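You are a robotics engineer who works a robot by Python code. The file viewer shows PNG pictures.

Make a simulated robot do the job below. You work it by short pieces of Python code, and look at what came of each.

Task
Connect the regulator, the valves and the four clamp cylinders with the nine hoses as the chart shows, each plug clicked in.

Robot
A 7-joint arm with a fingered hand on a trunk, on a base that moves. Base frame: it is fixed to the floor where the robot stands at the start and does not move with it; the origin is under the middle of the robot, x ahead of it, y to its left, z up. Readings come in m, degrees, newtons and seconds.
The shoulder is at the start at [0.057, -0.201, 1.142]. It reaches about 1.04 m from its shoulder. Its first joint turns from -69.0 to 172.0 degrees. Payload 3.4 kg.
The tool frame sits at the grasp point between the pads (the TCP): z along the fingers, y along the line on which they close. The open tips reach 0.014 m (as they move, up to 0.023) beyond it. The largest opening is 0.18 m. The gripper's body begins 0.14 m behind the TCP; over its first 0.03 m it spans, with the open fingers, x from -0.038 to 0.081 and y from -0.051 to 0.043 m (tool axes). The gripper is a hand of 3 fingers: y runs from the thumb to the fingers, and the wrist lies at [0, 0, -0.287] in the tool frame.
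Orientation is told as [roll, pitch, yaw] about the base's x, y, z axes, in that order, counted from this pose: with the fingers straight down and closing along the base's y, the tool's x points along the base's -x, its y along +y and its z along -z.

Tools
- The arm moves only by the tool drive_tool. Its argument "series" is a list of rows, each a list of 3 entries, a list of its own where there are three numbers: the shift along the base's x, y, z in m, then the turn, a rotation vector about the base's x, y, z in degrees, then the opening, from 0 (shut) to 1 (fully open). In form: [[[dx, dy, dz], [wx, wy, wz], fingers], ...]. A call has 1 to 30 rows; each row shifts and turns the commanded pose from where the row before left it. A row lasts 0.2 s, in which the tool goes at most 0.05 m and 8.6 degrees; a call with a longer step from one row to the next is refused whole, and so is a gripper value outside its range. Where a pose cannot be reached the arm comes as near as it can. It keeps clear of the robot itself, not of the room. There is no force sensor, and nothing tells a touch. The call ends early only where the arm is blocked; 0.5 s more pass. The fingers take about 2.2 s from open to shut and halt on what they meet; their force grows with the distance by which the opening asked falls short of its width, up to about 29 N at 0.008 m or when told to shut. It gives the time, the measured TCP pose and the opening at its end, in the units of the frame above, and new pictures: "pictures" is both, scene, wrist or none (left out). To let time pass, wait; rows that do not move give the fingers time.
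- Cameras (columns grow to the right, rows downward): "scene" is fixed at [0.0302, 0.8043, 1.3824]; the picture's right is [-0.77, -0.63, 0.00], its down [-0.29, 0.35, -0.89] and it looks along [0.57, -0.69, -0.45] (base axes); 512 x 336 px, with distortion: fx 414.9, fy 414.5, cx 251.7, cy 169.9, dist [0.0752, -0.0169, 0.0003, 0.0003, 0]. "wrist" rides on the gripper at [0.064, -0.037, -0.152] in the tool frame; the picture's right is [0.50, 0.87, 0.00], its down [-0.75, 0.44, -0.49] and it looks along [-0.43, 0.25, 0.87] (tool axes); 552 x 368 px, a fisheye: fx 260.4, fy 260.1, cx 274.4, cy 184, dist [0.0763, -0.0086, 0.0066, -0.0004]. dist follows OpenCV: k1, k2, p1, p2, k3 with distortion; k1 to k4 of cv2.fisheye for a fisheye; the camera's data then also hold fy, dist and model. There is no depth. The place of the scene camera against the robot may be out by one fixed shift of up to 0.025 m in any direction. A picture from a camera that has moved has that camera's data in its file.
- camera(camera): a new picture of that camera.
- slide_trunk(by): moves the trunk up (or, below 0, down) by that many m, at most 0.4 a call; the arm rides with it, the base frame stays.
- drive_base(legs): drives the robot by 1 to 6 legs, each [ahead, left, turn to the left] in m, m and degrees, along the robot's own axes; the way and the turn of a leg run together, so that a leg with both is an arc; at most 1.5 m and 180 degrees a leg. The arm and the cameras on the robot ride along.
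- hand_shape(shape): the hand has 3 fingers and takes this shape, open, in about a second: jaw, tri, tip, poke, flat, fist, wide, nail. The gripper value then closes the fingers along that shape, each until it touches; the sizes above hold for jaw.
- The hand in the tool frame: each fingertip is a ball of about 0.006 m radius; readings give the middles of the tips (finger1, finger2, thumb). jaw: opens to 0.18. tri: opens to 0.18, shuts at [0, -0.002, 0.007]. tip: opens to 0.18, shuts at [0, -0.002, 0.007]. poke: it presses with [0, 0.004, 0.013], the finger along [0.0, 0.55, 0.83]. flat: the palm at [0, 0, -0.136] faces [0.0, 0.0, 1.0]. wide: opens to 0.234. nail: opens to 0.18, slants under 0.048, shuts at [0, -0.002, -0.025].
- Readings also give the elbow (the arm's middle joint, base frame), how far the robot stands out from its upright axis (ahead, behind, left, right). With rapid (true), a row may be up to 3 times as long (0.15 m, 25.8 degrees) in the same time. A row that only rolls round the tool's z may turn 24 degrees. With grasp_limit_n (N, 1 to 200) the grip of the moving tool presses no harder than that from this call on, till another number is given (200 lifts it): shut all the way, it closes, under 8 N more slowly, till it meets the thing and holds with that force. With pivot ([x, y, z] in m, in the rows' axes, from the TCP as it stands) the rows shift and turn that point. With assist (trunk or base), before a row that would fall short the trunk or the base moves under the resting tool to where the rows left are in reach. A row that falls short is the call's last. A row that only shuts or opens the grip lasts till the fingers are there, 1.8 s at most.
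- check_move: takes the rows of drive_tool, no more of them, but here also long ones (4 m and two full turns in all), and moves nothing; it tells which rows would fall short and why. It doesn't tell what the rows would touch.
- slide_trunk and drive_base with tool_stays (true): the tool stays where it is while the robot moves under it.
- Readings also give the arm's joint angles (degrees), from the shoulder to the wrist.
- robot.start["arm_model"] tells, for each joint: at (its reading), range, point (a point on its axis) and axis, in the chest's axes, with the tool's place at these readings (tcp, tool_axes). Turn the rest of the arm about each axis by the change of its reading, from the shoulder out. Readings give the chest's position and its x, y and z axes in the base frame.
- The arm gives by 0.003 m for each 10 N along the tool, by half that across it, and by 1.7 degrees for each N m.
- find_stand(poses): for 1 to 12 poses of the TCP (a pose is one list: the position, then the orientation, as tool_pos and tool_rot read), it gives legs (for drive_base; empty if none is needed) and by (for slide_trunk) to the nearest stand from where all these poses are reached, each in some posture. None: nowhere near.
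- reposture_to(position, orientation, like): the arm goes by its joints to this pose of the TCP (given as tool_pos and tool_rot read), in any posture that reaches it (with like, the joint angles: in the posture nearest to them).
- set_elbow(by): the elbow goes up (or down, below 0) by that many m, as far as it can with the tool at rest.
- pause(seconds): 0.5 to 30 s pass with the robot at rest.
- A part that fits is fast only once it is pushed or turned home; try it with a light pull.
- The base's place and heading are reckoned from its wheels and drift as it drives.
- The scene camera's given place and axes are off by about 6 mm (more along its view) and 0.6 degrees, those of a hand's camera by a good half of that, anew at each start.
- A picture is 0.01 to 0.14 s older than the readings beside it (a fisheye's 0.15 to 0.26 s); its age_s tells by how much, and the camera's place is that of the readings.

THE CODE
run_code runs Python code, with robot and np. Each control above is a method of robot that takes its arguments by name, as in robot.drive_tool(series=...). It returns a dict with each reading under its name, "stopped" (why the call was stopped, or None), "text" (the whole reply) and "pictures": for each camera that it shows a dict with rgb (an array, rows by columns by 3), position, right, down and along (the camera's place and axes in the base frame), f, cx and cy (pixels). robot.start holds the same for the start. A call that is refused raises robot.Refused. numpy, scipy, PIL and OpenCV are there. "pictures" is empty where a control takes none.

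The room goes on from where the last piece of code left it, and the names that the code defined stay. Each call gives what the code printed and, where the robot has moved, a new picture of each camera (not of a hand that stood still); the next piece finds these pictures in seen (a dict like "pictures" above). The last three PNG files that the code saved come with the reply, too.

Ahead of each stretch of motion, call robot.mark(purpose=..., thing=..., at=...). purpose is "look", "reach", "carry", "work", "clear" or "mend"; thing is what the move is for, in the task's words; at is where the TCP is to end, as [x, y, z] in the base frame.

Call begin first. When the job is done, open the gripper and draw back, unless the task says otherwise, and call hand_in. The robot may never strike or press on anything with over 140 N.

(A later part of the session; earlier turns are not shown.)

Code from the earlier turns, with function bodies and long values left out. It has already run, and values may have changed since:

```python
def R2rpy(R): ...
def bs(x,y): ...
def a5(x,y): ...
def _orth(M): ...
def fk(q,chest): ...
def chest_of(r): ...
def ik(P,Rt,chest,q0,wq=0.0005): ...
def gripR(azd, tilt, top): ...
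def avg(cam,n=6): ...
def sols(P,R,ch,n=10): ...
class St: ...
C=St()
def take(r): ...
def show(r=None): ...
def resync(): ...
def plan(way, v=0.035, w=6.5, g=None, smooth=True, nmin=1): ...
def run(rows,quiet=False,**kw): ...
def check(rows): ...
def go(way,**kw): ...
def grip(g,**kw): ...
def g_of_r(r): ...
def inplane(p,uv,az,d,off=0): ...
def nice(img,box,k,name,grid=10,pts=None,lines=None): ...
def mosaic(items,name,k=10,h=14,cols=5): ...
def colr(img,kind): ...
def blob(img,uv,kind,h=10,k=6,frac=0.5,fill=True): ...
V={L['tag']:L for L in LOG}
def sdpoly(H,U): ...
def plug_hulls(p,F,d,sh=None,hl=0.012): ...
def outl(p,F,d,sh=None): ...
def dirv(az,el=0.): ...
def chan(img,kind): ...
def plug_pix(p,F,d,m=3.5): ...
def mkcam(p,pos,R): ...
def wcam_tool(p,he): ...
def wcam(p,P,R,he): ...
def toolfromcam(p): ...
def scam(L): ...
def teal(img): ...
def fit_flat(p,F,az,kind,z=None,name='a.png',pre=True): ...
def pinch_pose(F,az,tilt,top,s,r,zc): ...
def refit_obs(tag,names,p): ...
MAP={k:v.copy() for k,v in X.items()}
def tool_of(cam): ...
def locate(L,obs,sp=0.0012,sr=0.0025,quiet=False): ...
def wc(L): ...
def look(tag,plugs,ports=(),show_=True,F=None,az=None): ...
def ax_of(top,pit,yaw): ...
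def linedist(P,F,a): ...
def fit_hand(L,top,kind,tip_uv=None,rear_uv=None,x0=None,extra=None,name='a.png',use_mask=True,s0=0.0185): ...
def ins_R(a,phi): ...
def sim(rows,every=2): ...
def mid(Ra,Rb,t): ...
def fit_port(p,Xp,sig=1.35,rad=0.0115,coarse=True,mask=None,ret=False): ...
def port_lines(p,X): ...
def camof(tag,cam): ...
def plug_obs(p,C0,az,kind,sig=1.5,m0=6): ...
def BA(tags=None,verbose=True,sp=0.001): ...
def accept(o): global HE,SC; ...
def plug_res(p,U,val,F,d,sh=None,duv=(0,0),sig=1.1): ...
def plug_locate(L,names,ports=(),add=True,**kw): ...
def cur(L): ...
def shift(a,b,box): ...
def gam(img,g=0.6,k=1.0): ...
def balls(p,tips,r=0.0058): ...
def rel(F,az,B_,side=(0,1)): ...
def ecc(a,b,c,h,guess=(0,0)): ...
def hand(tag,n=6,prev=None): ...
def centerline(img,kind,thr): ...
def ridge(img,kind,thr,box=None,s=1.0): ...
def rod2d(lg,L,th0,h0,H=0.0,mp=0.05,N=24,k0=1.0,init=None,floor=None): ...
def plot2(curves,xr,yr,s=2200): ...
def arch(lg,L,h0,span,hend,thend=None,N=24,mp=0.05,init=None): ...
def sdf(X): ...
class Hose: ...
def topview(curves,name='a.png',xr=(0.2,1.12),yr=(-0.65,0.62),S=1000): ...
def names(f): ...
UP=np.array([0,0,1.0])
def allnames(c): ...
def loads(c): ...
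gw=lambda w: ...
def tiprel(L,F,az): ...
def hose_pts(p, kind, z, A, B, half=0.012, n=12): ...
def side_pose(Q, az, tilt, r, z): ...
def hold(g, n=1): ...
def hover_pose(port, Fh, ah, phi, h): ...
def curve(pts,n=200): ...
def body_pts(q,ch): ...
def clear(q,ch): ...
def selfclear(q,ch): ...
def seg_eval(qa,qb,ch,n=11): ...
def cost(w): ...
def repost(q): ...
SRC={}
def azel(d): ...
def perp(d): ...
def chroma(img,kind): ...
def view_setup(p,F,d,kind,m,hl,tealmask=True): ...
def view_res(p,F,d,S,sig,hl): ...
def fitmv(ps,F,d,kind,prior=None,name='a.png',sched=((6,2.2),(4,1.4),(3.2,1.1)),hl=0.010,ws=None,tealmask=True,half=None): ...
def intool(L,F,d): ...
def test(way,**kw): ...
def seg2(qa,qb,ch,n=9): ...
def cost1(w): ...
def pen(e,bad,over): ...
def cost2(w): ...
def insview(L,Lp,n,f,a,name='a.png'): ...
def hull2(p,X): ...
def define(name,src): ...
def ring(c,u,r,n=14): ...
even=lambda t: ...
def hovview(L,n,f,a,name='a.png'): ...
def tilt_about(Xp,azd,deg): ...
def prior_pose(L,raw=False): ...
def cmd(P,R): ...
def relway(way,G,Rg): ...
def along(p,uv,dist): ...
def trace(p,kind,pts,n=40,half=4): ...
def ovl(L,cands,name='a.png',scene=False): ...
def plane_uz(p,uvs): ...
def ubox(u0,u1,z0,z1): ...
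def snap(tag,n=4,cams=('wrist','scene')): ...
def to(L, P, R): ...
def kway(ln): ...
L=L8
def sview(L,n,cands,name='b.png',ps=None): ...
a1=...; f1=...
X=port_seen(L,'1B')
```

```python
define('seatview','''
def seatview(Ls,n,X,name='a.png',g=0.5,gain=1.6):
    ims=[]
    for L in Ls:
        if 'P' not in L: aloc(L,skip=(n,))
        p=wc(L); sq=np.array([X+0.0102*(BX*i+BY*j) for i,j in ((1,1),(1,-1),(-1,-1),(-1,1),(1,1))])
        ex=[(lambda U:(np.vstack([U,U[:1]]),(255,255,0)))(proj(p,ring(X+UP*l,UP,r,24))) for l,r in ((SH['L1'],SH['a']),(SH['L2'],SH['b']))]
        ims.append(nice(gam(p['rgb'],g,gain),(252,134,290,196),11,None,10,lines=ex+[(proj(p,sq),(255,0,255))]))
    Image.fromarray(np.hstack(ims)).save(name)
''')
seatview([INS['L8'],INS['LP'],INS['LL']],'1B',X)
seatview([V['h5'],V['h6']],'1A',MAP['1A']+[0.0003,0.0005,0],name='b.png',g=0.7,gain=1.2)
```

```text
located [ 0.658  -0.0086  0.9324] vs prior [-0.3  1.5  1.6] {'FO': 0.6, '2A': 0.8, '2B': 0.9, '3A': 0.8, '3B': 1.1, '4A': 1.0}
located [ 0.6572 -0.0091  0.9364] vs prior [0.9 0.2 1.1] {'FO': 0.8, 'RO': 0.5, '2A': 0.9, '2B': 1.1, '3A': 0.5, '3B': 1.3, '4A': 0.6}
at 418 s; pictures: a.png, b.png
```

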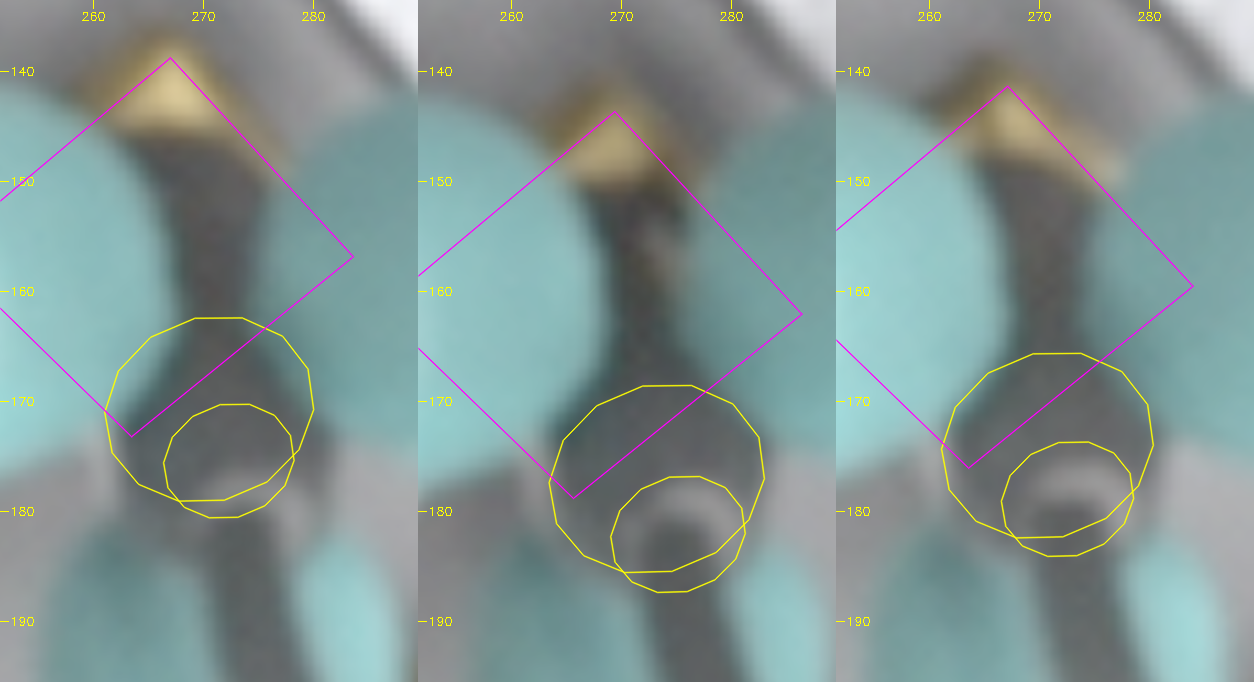

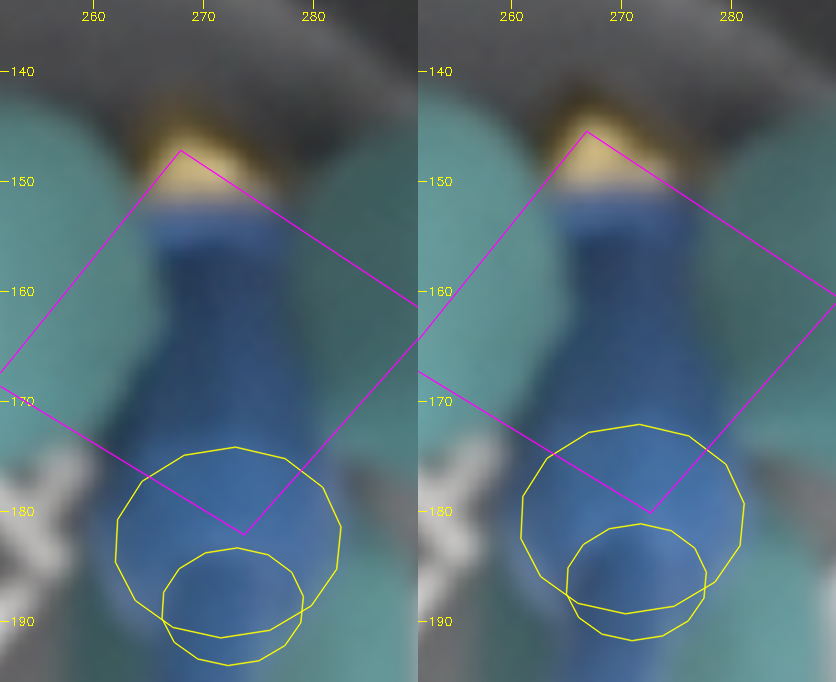

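```python
define('press','''
def press(extra=0.0095,pull=0.0055,lim=18):
    n,f,a,X,L=[INS[k] for k in ('n','f','a','X','L')]
    P=np.r_[C.cp[:2],ins_cmd(L,f,a,X,-0.014-extra)[0][2]]; assert 0<C.cp[2]-P[2]<0.024
    run(plan([(P,C.cR,0)],v=0.005)+hold(0,2),grasp_limit_n=lim); e=C.p-C.cp-INS['e0']; z0=C.p[2]; print(spiral(),'| pressed by',(e*1e3).round(1))
    L3=snap('inP',n=2); INS['LP']=L3
    up=max(e[2],0)+0.001+pull
    run(plan([(C.cp+UP*up,C.cR,0)],v=0.006)+hold(0,1)); e2=C.p-C.cp-INS['e0']; INS['back']=min(e2[2],0)
    print(spiral(),'| pulled by',(e2*1e3).round(1),'hand rose %.1f of %.1f'%((C.p[2]-z0)*1e3,up*1e3))
    L4=snap('inL',n=2); INS['LL']=L4; aloc(L4,skip=(n,)); Pt,Rt=cur(L4); print('tip rel port',((Pt+Rt@(f+a*SH['sl'])-X)*1e3).round(1))
    insview(L4,L3,n,f,a); seatview([L3,L4],n,X,name='b.png')
''')
press(extra=0.0115)
```

```text
WARNING overwriting ['press']
t 419.8 stopped None pos [0.6571, -0.0142, 0.9311] rot [10.5, 3.2, 104.1] w 0.0157 | err mm [ 1.3 -0.8 12.6] deg [ 0.19 -0.58  0.07]
   q [72.5, 14.9, -83.3, 45.8, 76.1, -90.8, -162.8] elbow [0.3548, -0.0776, 1.2821] tip r [10.2 12.6  6.6] z [6.4 6.2 4.6]
tips r [10.2 12.6  6.6] az off [10. -7. -2.] | pressed by [ 2.9  0.9 13.2]
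t 421.2 stopped None pos [0.6555, -0.015, 0.9326] rot [10.9, 3.0, 104.3] w 0.015 | err mm [-0.3 -1.6 -5.7] deg [ 0.29 -0.15  0.25]
   q [72.5, 16.7, -82.8, 49.7, 76.1, -91.9, -161.0] elbow [0.3518, -0.0892, 1.2846] tip r [ 8.7 13.3  8.8] z [5.8 6.1 4.9]
tips r [ 8.7 13.3  8.8] az off [ 3. -1. -3.] | pulled by [ 1.3  0.1 -5. ] hand rose 1.5 of 19.7
located [ 0.6576 -0.0092  0.9337] vs prior [ 1.5  0.4 -0.3] {'FO': 0.8, 'RO': 0.8, '2A': 0.8, '2B': 1.1, '3A': 0.6, '3B': 1.3, '4A': 0.6}
tip rel port [ -0.1  -0.6 -11.8]
located [ 0.6593 -0.0084  0.9317] vs prior [0.4 1.3 0.3] {'FO': 0.6, '2A': 0.9, '2B': 0.9, '3A': 0.8, '3B': 1.0, '4A': 0.9}
at 421 s; pictures: scene, wrist, a.png, b.png
```

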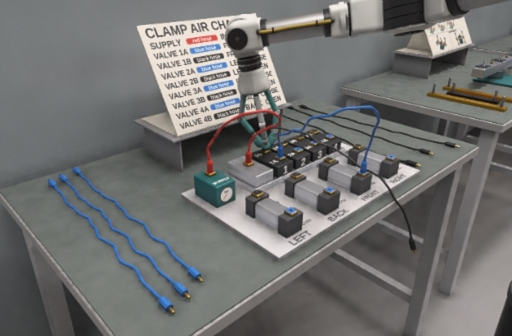

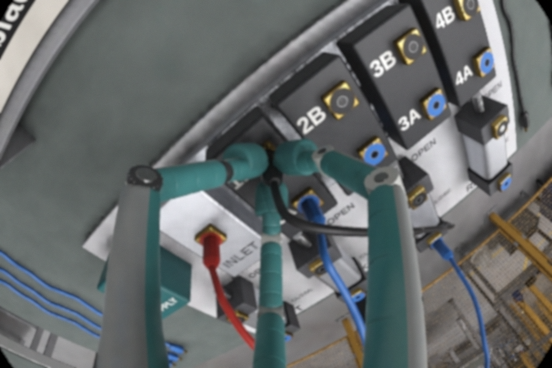

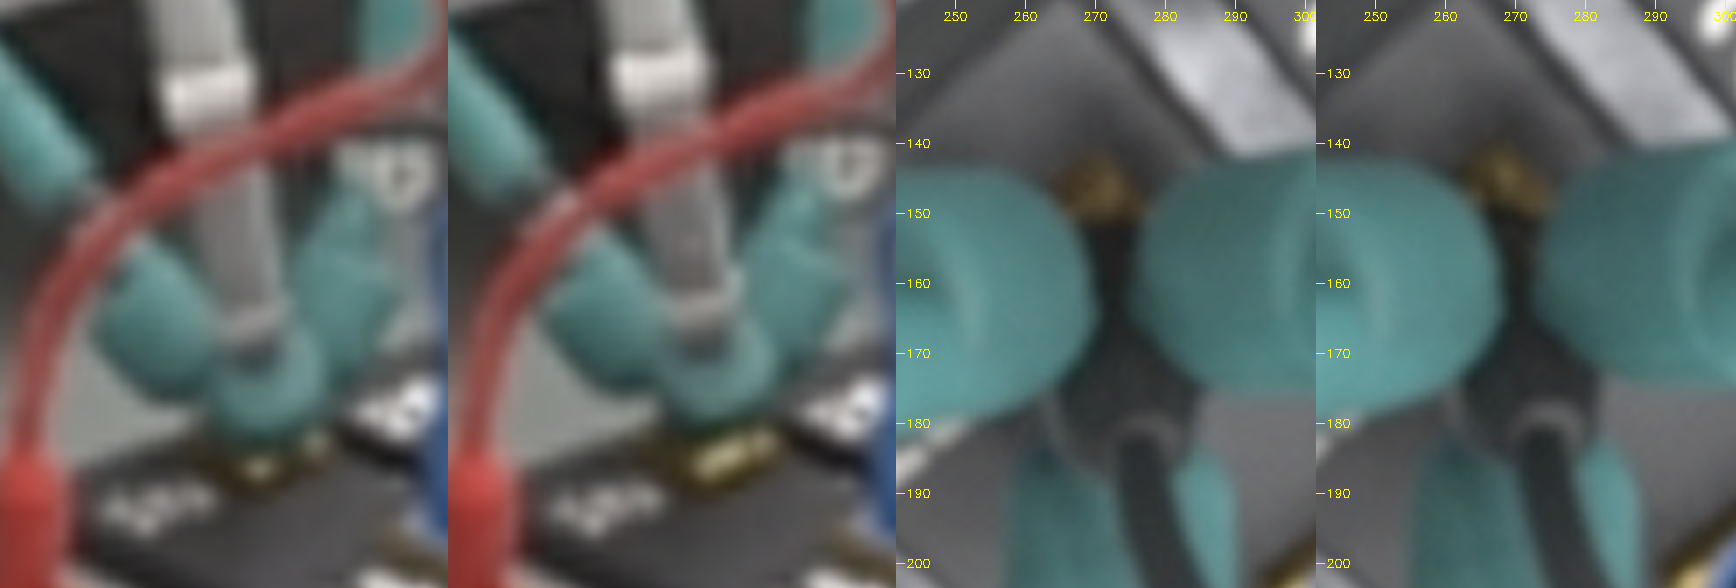

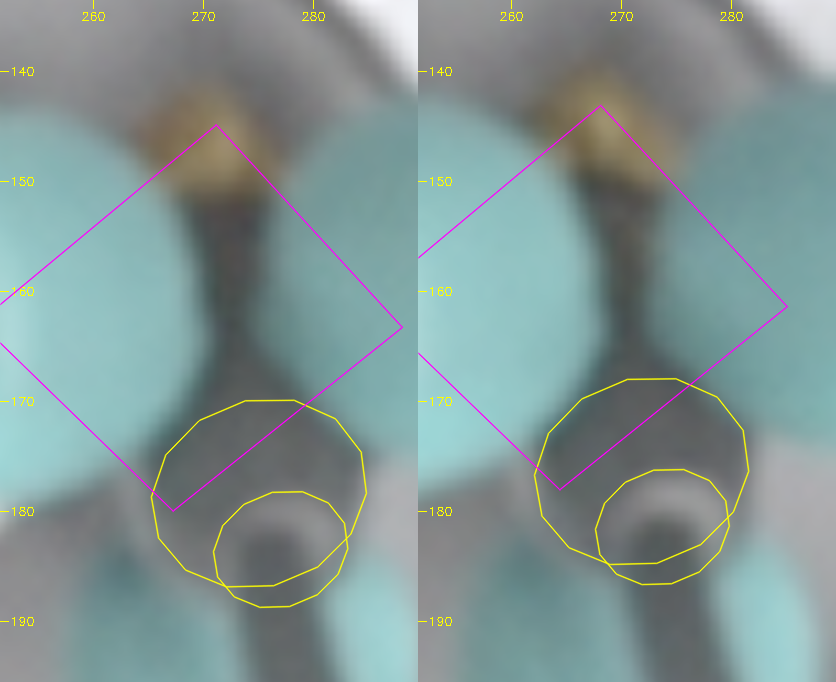

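```python
pullmore(2.5); seatview([INS['LP'],INS['LL']],'1B',X,name='b.png')
```

```text
t 422.0 stopped None pos [0.6546, -0.0143, 0.9392] rot [10.7, 2.9, 104.1] w 0.0151 | err mm [-1.2 -0.9 -1.6] deg [ 0.44 -0.32  0.06]
   q [72.9, 17.0, -82.5, 50.5, 76.1, -92.5, -160.5] elbow [0.3523, -0.0947, 1.2873] tip r [ 8.7 12.1  8.1] z [5.8 5.9 5.1]
tips r [ 8.7 12.1  8.1] az off [ 3. -4.  3.] | pulled by [ 0.4  0.8 -0.9] hand rose 6.6 of 2.5
located [ 0.6576 -0.0083  0.9402] vs prior [ 0.4  0.3 -1.3] {'LO': 1.5, 'FO': 0.4, 'RO': 0.8, '2A': 0.5, '2B': 1.6, '3A': 0.5, '3B': 1.5, '4A': 0.6}
at 422 s; pictures: scene, wrist, a.png, b.png
```

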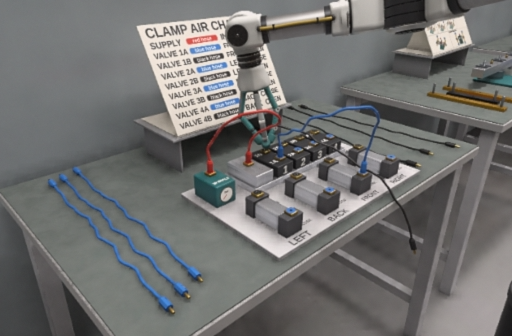

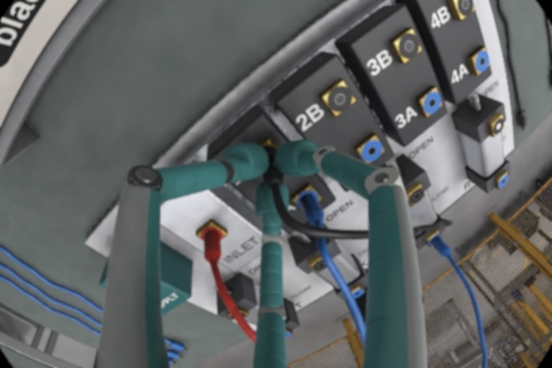

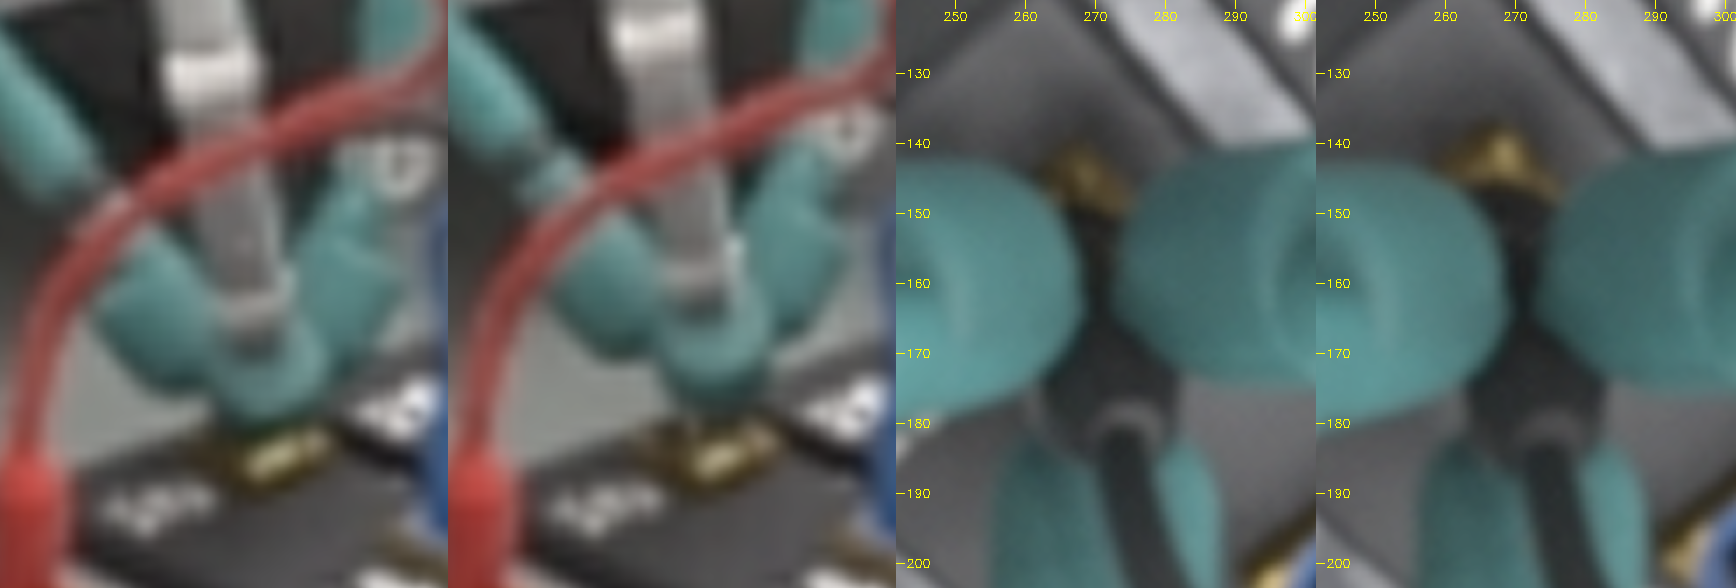

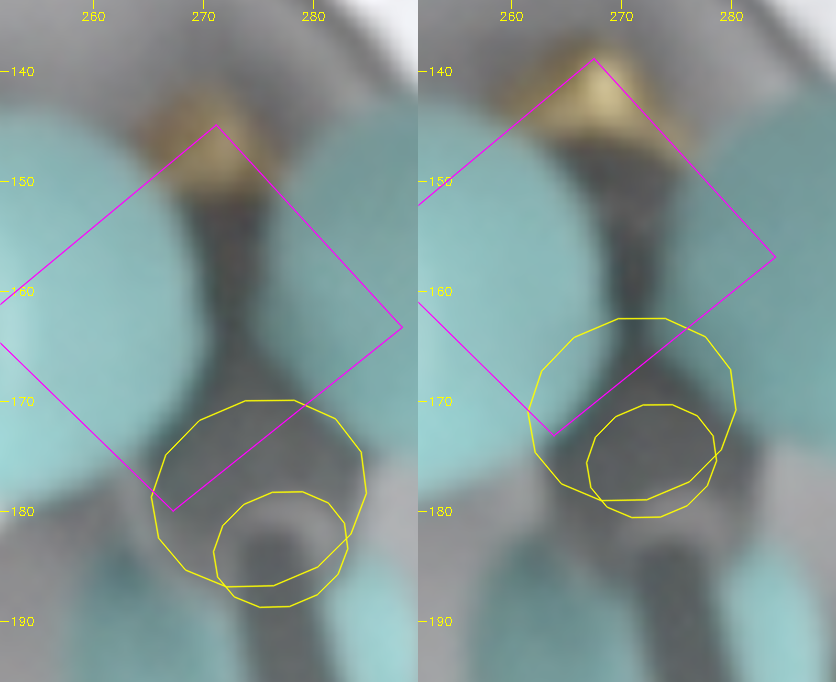

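```python
robot.mark(purpose='mend',thing='black hose plug into valve 1B',at=(C.cp+UP*0.014).round(3).tolist())
run(plan([(C.cp+UP*0.014,C.cR,0)],v=0.007)+hold(0,1),grasp_limit_n=14); print(spiral())
L=snap('k9',n=6); aloc(L,skip=('1B',))
ovl2(L,[(f1,a1),fa2(L,11,12,-2)],g=0.5,gain=1.7); sview(L,'1B',[(f1,a1)])
```

```text
t 423.0 stopped None pos [0.6554, -0.0159, 0.9538] rot [10.8, 3.0, 104.2] w 0.0147 | err mm [-0.4 -2.5 -1. ] deg [ 0.31 -0.24  0.16]
   q [73.6, 18.0, -81.9, 52.6, 76.4, -93.9, -159.7] elbow [0.352, -0.0973, 1.2956] tip r [10.  12.9  8.1] z [5.7 6.8 5.1]
tips r [10.  12.9  8.1] az off [-0. -8.  3.]
located [ 0.6569 -0.0088  0.9565] vs prior [1.5 1.1 1.3] {'LO': 0.2, 'RO': 0.4, '2A': 0.9, '2B': 0.9, '3A': 0.5, '3B': 1.1, '4A': 0.5}
at 423 s; pictures: scene, wrist, a.png, b.png
```

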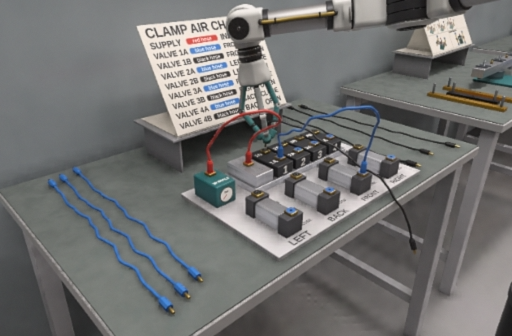

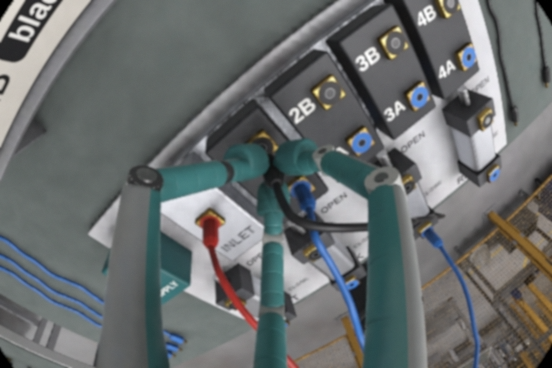

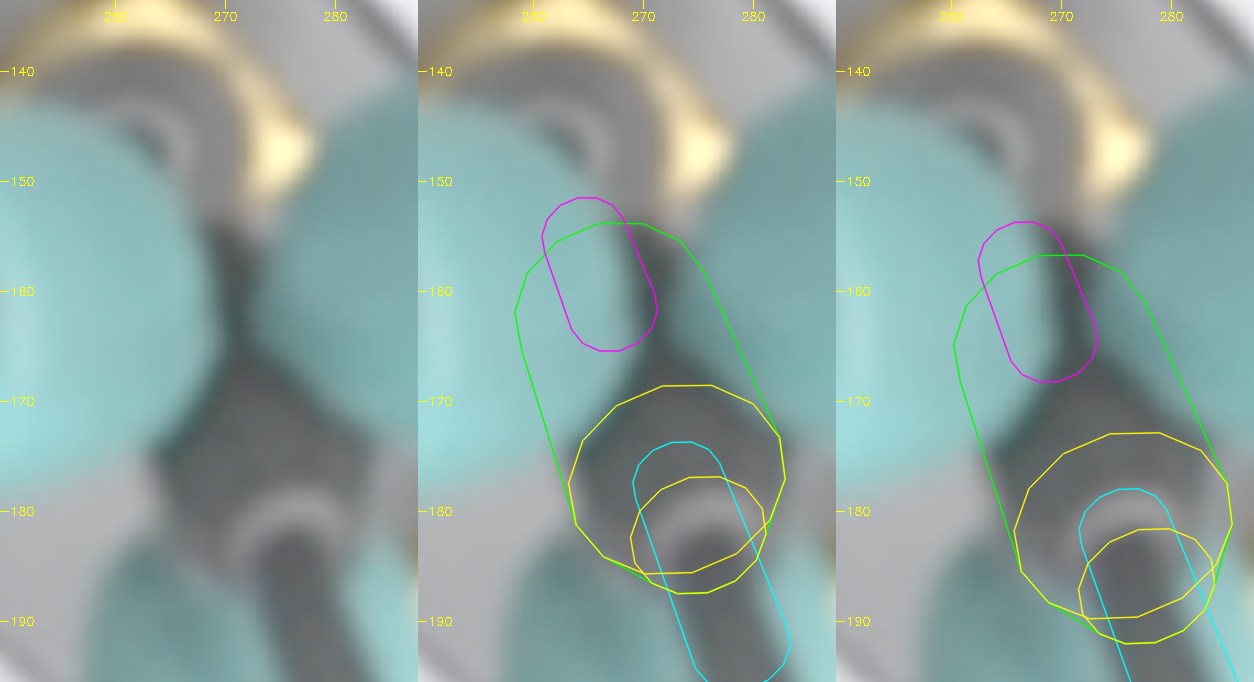

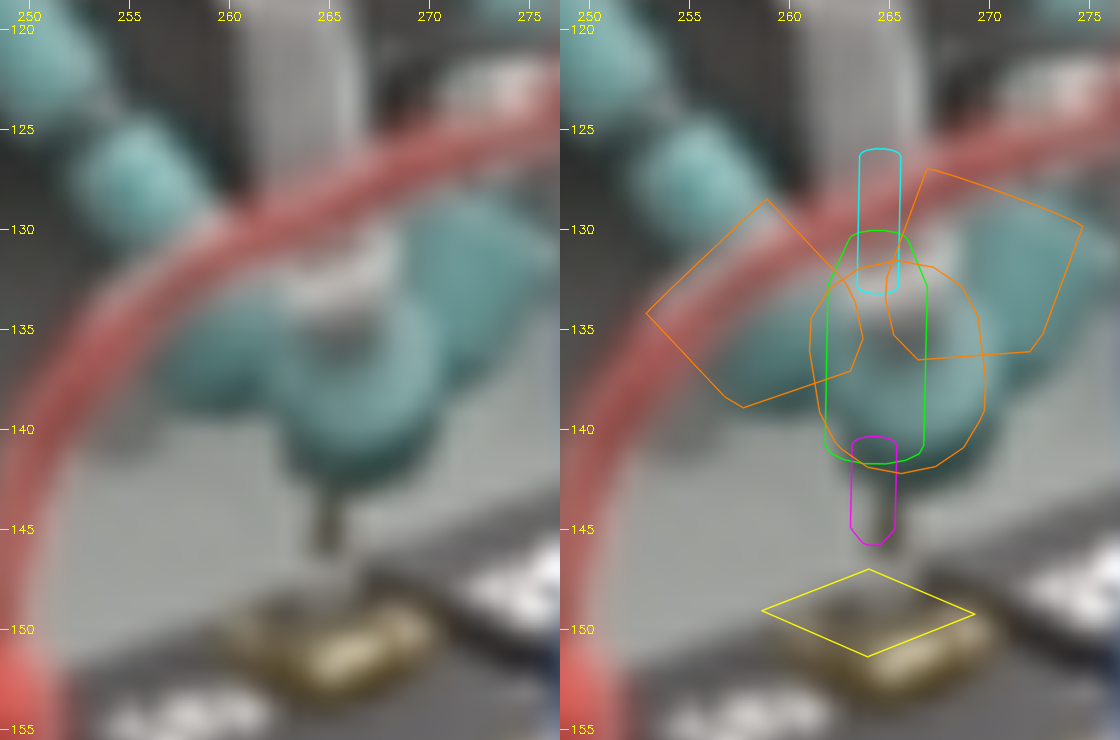

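```python
define('press2','''
def press2(extra=0.009,pull=0.0045,lim=17,wig=0.0016):
    n,f,a,X,L=[INS[k] for k in ('n','f','a','X','L')]
    P=np.r_[C.cp[:2],ins_cmd(L,f,a,X,-0.014-extra)[0][2]]; assert 0<C.cp[2]-P[2]<0.024
    run(plan([(P,C.cR,0)],v=0.005)+hold(0,1),grasp_limit_n=lim); La=snap('inA',n=2); aloc(La,skip=(n,),quiet=True); print('pressed by',((C.p-C.cp-INS['e0'])*1e3).round(1),'z',La['P'][2].round(4))
    if wig:
        pts=[np.zeros(3)]+[dirv(t)*wig for t in (0,90,180,270,360)]+[np.zeros(3)]
        run([[(q-p_).tolist(),[0,0,0],0] for p_,q in zip(pts[:-1],pts[1:])]+hold(0,1))
    e=C.p-C.cp-INS['e0']; z0=C.p[2]; L3=snap('inP',n=2); INS['LP']=L3; aloc(L3,skip=(n,),quiet=True); print(spiral(),'| pressed by',(e*1e3).round(1),'z',L3['P'][2].round(4))
    up=max(e[2],0)+0.001+pull
    run(plan([(C.cp+UP*up,C.cR,0)],v=0.006)+hold(0,1)); e2=C.p-C.cp-INS['e0']; INS['back']=min(e2[2],0)
    L4=snap('inL',n=2); INS['LL']=L4; aloc(L4,skip=(n,),quiet=True); Pt,Rt=cur(L4)
    print(spiral(),'| pulled by',(e2*1e3).round(1),'hand rose %.1f of %.1f'%((C.p[2]-z0)*1e3,up*1e3),'z',L4['P'][2].round(4),'tip rel port',((Pt+Rt@(f+a*SH['sl'])-X)*1e3).round(1))
    insview(L4,L3,n,f,a); seatview([La,L3,L4],n,X,name='b.png')
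''')
f1,a1=edgefit(L,edges=[(270,154.5),(263.3,175),(264.5,182.5),(283,175)],end=(276,183.7),stip=(264.1,145.4),x0=(13,12,-2))
enter(L,'1B',f1,a1,X,'black hose plug into valve 1B')
```

```text
s 14.4 pitch 11.1 yaw -1.7 off [-0.  -0.2] f [-1.9 -0.8 20.1] res [-0.  -0.4  0.  -0.1  0.5 -0.  -0.8  0.5 -0.5 -0.2  0.1  0.7  0.3]
t 423.9 stopped None pos [0.6558, -0.0163, 0.9498] rot [11.1, 2.2, 104.3] w 0.0138 | err mm [-1.9 -3.   0.8] deg [-0.06 -0.23  0.24]
   q [73.5, 17.0, -81.8, 49.8, 76.8, -93.4, -161.5] elbow [0.3547, -0.092, 1.2908] tip r [10.  12.9  8.1] z [5.7 6.8 5.1]
located [ 0.6579 -0.0092  0.9512] vs prior [ 0.5  1.  -0.2] {'LO': 0.4, 'RO': 0.6, '2A': 0.7, '2B': 1.2, '3A': 0.5, '3B': 1.3, '4A': 0.6}
above: tip rel port [-0.8 -0.8  5.5] lean 0.5
t 427.6 stopped None pos [0.6566, -0.0145, 0.9387] rot [11.2, 2.4, 104.2] w 0.0136 | err mm [-1.9 -1.9  3.2] deg [-0.27 -0.18  0.13]
   q [72.8, 15.3, -82.0, 46.5, 76.4, -92.4, -163.0] elbow [0.3572, -0.0839, 1.2864] tip r [ 9.7 13.5  7.5] z [6.2 7.  3.8]
tips r [ 9.7 13.5  7.5] az off [ 7. -7.  8.] | err change [-0.   1.   2.4]
located [ 0.6594 -0.0083  0.94  ] vs prior [0.7 0.4 0.5] {'FO': 0.6, 'RO': 0.6, '2A': 0.8, '2B': 1.0, '3A': 0.5, '3B': 1.2, '4A': 0.6}
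tip rel port [ 0.6  0.1 -5.7]
at 428 s; pictures: scene, wrist, a.png, b.png
```

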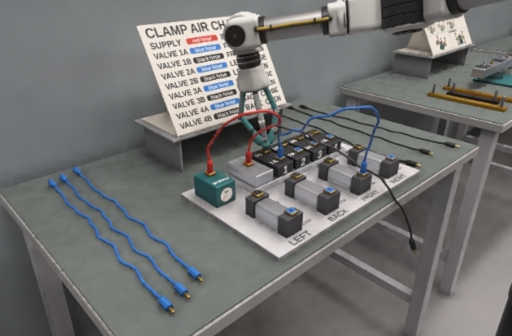

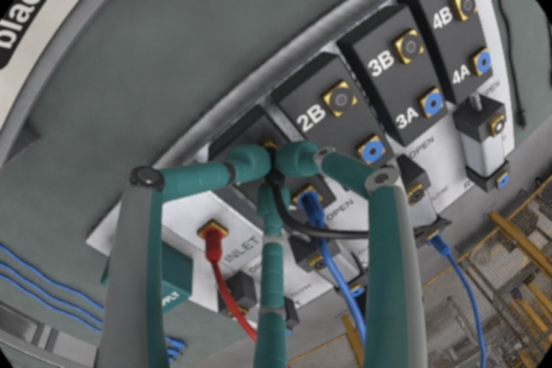

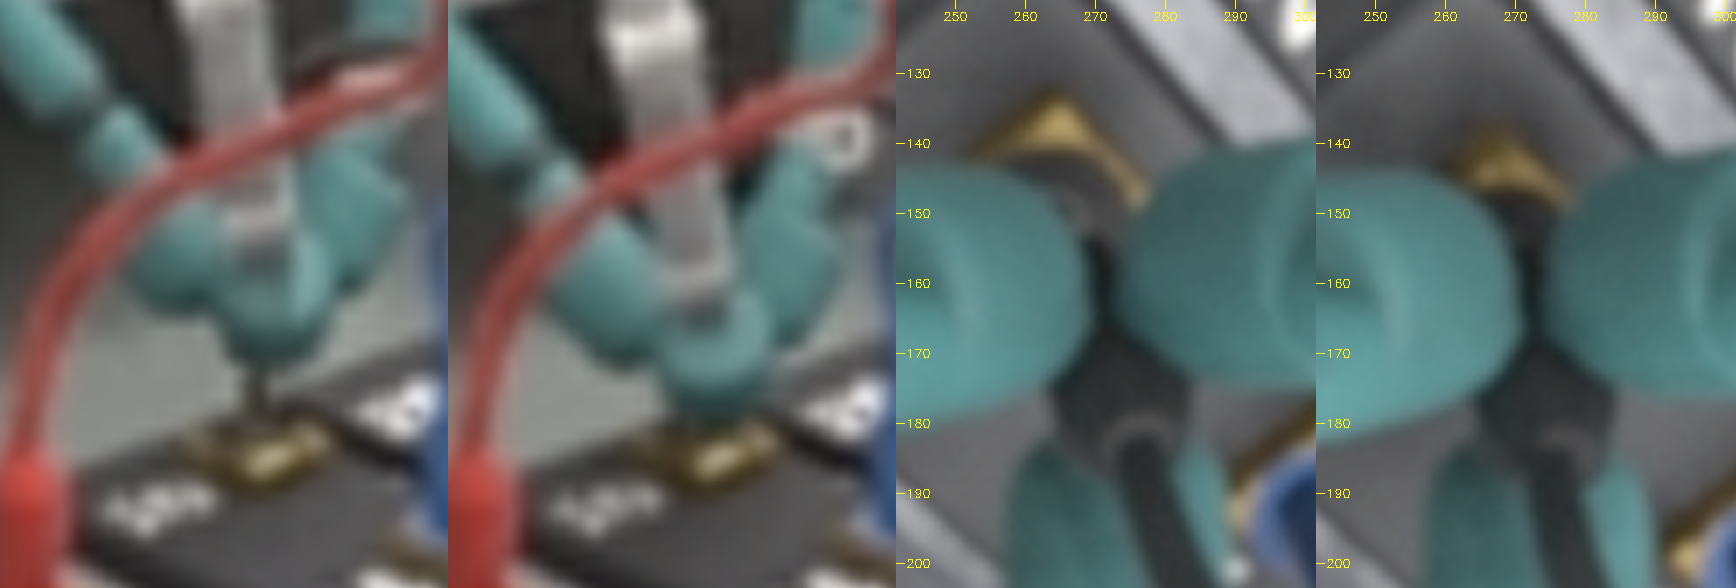

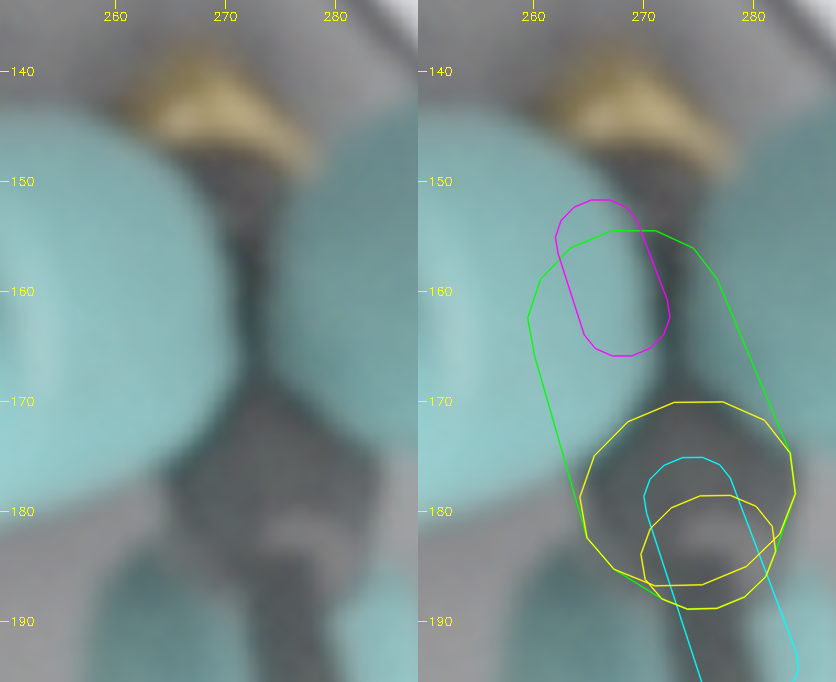

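```python
import inspect
import re
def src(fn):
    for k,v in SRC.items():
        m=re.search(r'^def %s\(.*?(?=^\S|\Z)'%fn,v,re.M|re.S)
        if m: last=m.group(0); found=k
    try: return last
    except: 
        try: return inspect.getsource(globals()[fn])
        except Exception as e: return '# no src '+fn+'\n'
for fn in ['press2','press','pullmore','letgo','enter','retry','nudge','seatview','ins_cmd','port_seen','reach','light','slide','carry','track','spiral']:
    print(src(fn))
```

```text
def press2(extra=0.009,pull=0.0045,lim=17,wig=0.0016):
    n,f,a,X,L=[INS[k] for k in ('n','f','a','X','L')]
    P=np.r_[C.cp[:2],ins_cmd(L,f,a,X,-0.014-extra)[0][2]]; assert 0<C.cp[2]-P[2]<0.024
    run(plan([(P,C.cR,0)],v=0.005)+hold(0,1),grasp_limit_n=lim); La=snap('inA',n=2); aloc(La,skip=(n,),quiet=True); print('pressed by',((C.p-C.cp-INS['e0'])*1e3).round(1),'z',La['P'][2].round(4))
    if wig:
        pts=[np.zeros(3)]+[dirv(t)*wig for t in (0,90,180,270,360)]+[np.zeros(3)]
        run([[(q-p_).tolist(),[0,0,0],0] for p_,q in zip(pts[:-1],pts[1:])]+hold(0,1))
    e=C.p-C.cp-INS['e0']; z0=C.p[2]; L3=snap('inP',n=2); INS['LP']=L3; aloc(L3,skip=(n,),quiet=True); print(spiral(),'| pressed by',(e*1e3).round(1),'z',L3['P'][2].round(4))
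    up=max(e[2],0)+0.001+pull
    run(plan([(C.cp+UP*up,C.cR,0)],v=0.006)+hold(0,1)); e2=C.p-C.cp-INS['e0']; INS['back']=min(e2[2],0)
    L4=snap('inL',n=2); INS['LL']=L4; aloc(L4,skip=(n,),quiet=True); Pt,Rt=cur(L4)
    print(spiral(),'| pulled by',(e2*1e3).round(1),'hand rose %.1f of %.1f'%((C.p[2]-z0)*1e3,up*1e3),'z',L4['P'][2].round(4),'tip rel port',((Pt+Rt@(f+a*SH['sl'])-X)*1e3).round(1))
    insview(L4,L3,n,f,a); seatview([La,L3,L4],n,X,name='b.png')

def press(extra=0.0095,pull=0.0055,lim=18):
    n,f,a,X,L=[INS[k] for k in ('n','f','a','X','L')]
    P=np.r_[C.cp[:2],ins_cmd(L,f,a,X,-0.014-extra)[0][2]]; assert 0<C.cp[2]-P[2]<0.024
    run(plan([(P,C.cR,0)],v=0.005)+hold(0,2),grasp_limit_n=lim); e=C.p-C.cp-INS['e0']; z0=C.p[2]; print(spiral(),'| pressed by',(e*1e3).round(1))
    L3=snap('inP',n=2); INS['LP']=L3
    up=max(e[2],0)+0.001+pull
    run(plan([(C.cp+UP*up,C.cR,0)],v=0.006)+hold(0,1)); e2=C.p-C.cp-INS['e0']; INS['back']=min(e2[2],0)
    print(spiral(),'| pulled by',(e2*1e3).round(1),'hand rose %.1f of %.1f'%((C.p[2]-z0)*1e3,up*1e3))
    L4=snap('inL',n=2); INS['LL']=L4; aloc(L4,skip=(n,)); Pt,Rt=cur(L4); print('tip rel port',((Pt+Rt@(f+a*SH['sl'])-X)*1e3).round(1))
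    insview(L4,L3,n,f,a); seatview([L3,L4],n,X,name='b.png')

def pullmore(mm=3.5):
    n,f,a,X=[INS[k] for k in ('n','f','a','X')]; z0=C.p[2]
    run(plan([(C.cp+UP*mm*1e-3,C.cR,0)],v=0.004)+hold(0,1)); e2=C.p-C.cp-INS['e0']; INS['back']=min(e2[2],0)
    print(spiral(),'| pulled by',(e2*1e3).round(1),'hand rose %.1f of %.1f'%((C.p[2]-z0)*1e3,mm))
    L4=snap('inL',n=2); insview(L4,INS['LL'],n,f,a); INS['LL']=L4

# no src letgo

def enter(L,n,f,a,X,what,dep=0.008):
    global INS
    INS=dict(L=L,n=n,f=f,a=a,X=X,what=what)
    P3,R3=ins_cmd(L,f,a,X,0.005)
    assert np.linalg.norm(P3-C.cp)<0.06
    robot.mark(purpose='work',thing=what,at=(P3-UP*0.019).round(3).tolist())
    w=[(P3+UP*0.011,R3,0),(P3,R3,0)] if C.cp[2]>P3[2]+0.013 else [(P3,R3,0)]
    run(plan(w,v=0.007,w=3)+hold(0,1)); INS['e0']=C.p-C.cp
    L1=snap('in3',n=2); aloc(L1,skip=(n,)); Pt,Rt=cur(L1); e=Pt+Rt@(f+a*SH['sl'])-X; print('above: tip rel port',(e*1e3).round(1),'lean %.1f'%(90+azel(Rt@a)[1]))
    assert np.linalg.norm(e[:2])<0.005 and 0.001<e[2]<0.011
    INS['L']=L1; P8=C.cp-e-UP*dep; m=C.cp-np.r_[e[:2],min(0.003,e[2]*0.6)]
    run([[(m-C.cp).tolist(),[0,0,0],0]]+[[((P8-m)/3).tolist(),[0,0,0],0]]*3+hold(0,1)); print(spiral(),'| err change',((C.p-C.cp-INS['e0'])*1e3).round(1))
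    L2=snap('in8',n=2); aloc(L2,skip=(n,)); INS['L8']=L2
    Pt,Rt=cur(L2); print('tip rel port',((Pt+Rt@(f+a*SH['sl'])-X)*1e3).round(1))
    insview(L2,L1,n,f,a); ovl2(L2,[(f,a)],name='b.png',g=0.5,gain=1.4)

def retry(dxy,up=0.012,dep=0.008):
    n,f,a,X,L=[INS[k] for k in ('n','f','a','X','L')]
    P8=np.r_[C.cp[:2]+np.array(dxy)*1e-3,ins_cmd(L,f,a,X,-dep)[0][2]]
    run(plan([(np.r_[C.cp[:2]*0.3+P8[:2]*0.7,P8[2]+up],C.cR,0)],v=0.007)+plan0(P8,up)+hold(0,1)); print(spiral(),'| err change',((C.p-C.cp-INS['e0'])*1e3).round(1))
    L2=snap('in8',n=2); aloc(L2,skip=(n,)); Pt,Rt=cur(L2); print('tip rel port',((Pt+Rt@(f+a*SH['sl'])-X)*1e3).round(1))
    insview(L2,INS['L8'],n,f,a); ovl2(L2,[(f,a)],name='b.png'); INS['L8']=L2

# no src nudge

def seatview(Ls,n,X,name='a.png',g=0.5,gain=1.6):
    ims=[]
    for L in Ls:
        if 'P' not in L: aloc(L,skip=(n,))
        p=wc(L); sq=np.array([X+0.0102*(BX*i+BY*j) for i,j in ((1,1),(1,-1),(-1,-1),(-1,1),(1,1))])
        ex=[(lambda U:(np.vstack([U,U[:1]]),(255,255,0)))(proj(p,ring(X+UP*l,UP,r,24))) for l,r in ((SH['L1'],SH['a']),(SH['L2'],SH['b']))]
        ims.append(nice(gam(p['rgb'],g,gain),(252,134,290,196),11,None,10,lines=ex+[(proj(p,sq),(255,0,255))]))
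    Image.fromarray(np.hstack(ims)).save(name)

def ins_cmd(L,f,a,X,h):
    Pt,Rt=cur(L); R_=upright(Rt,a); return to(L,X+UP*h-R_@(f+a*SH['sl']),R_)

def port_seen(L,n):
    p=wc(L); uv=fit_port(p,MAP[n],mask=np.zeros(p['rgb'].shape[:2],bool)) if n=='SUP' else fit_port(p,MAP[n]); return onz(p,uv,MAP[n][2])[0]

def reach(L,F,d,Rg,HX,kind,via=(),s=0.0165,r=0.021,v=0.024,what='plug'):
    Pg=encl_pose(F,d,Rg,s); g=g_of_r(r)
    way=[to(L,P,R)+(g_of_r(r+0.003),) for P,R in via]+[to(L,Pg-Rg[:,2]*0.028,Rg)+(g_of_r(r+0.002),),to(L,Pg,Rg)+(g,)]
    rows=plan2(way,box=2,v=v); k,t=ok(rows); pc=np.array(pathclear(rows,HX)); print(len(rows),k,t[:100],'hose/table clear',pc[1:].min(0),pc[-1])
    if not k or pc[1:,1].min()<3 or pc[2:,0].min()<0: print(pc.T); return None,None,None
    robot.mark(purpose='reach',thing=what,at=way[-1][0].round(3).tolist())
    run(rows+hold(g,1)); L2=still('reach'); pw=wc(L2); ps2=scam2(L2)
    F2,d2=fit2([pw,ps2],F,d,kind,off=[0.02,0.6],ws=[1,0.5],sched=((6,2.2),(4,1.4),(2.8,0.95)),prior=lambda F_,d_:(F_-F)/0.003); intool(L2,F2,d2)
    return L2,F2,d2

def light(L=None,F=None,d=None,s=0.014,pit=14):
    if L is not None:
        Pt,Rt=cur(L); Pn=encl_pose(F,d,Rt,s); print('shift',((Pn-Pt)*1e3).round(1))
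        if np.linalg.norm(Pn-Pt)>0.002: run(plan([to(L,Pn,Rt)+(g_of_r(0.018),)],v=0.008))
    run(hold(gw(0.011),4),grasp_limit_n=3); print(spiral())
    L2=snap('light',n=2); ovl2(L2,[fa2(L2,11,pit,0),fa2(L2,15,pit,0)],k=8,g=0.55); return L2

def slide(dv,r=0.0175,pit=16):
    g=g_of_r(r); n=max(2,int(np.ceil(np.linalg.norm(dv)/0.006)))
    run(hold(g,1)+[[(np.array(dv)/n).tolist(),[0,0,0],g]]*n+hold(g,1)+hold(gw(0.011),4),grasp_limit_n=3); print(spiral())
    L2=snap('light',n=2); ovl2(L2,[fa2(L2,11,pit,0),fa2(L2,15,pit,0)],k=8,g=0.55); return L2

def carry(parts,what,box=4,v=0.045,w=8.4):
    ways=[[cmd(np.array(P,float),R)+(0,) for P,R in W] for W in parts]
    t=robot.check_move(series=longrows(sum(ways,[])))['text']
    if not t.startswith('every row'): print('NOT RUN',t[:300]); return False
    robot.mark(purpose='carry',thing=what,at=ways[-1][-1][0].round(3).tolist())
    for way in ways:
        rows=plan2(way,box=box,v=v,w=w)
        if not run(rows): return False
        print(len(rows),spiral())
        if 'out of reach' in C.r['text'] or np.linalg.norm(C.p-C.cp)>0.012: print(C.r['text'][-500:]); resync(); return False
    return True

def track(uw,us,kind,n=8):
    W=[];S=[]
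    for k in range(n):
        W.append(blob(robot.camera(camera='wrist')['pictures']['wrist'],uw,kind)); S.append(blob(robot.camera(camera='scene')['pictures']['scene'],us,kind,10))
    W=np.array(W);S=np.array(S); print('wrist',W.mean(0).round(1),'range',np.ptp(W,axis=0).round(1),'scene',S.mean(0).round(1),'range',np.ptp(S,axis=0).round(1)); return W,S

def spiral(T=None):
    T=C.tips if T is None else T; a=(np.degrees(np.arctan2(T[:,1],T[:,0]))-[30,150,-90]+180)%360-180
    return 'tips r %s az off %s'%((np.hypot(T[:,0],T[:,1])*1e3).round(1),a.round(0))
at 428 s; pictures: none, as the robot has not moved
```

```python
for k,v in SRC.items():
    if 'def letgo' in v: i=v.index('def letgo'); print(k,v[i:i+900])
robot.mark(purpose='work',thing='black hose plug into port 1B',at=[0.657,-0.0145,0.925])
press2(extra=0.009,pull=0.004)
```

```text
t 429.2 stopped None pos [0.6594, -0.0158, 0.9297] rot [11.0, 2.6, 104.2] w 0.015 | err mm [ 0.9 -3.2  9.2] deg [-0.42 -0.43  0.14]
   q [72.4, 13.6, -82.2, 42.8, 75.9, -91.2, -164.8] elbow [0.3554, -0.0693, 1.2853] tip r [ 9.7 14.5  4.8] z [6.2 6.  4.5]
pressed by [ 2.8 -0.3  8.4] z 0.9314
t 430.7 stopped None pos [0.6598, -0.0159, 0.9294] rot [11.2, 2.5, 104.1] w 0.0146 | err mm [ 1.3 -3.3  8.9] deg [-0.37 -0.21  0.03]
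   q [72.4, 13.2, -82.1, 41.9, 75.9, -91.1, -165.2] elbow [0.3548, -0.0685, 1.2826] tip r [ 9.3 14.9  5. ] z [6.5 6.5 4.3]
tips r [ 9.3 14.9  5. ] az off [ -0. -15.  -3.] | pressed by [ 3.2 -0.4  8.1] z 0.9308
t 431.9 stopped None pos [0.6575, -0.0146, 0.9315] rot [11.2, 2.4, 104.2] w 0.0135 | err mm [-1.  -2.  -2.1] deg [-0.27 -0.18  0.13]
   q [72.2, 15.3, -81.6, 46.4, 75.7, -92.0, -163.0] elbow [0.3538, -0.0812, 1.2841] tip r [ 9.2 14.4  6.8] z [5.9 7.1 4.8]
tips r [ 9.2 14.4  6.8] az off [-8. -6. -3.] | pulled by [ 0.9  0.9 -2.9] hand rose 2.1 of 13.1 z 0.9327 tip rel port [  0.8  -0.7 -12.9]
at 432 s; pictures: scene, wrist, a.png, b.png
```

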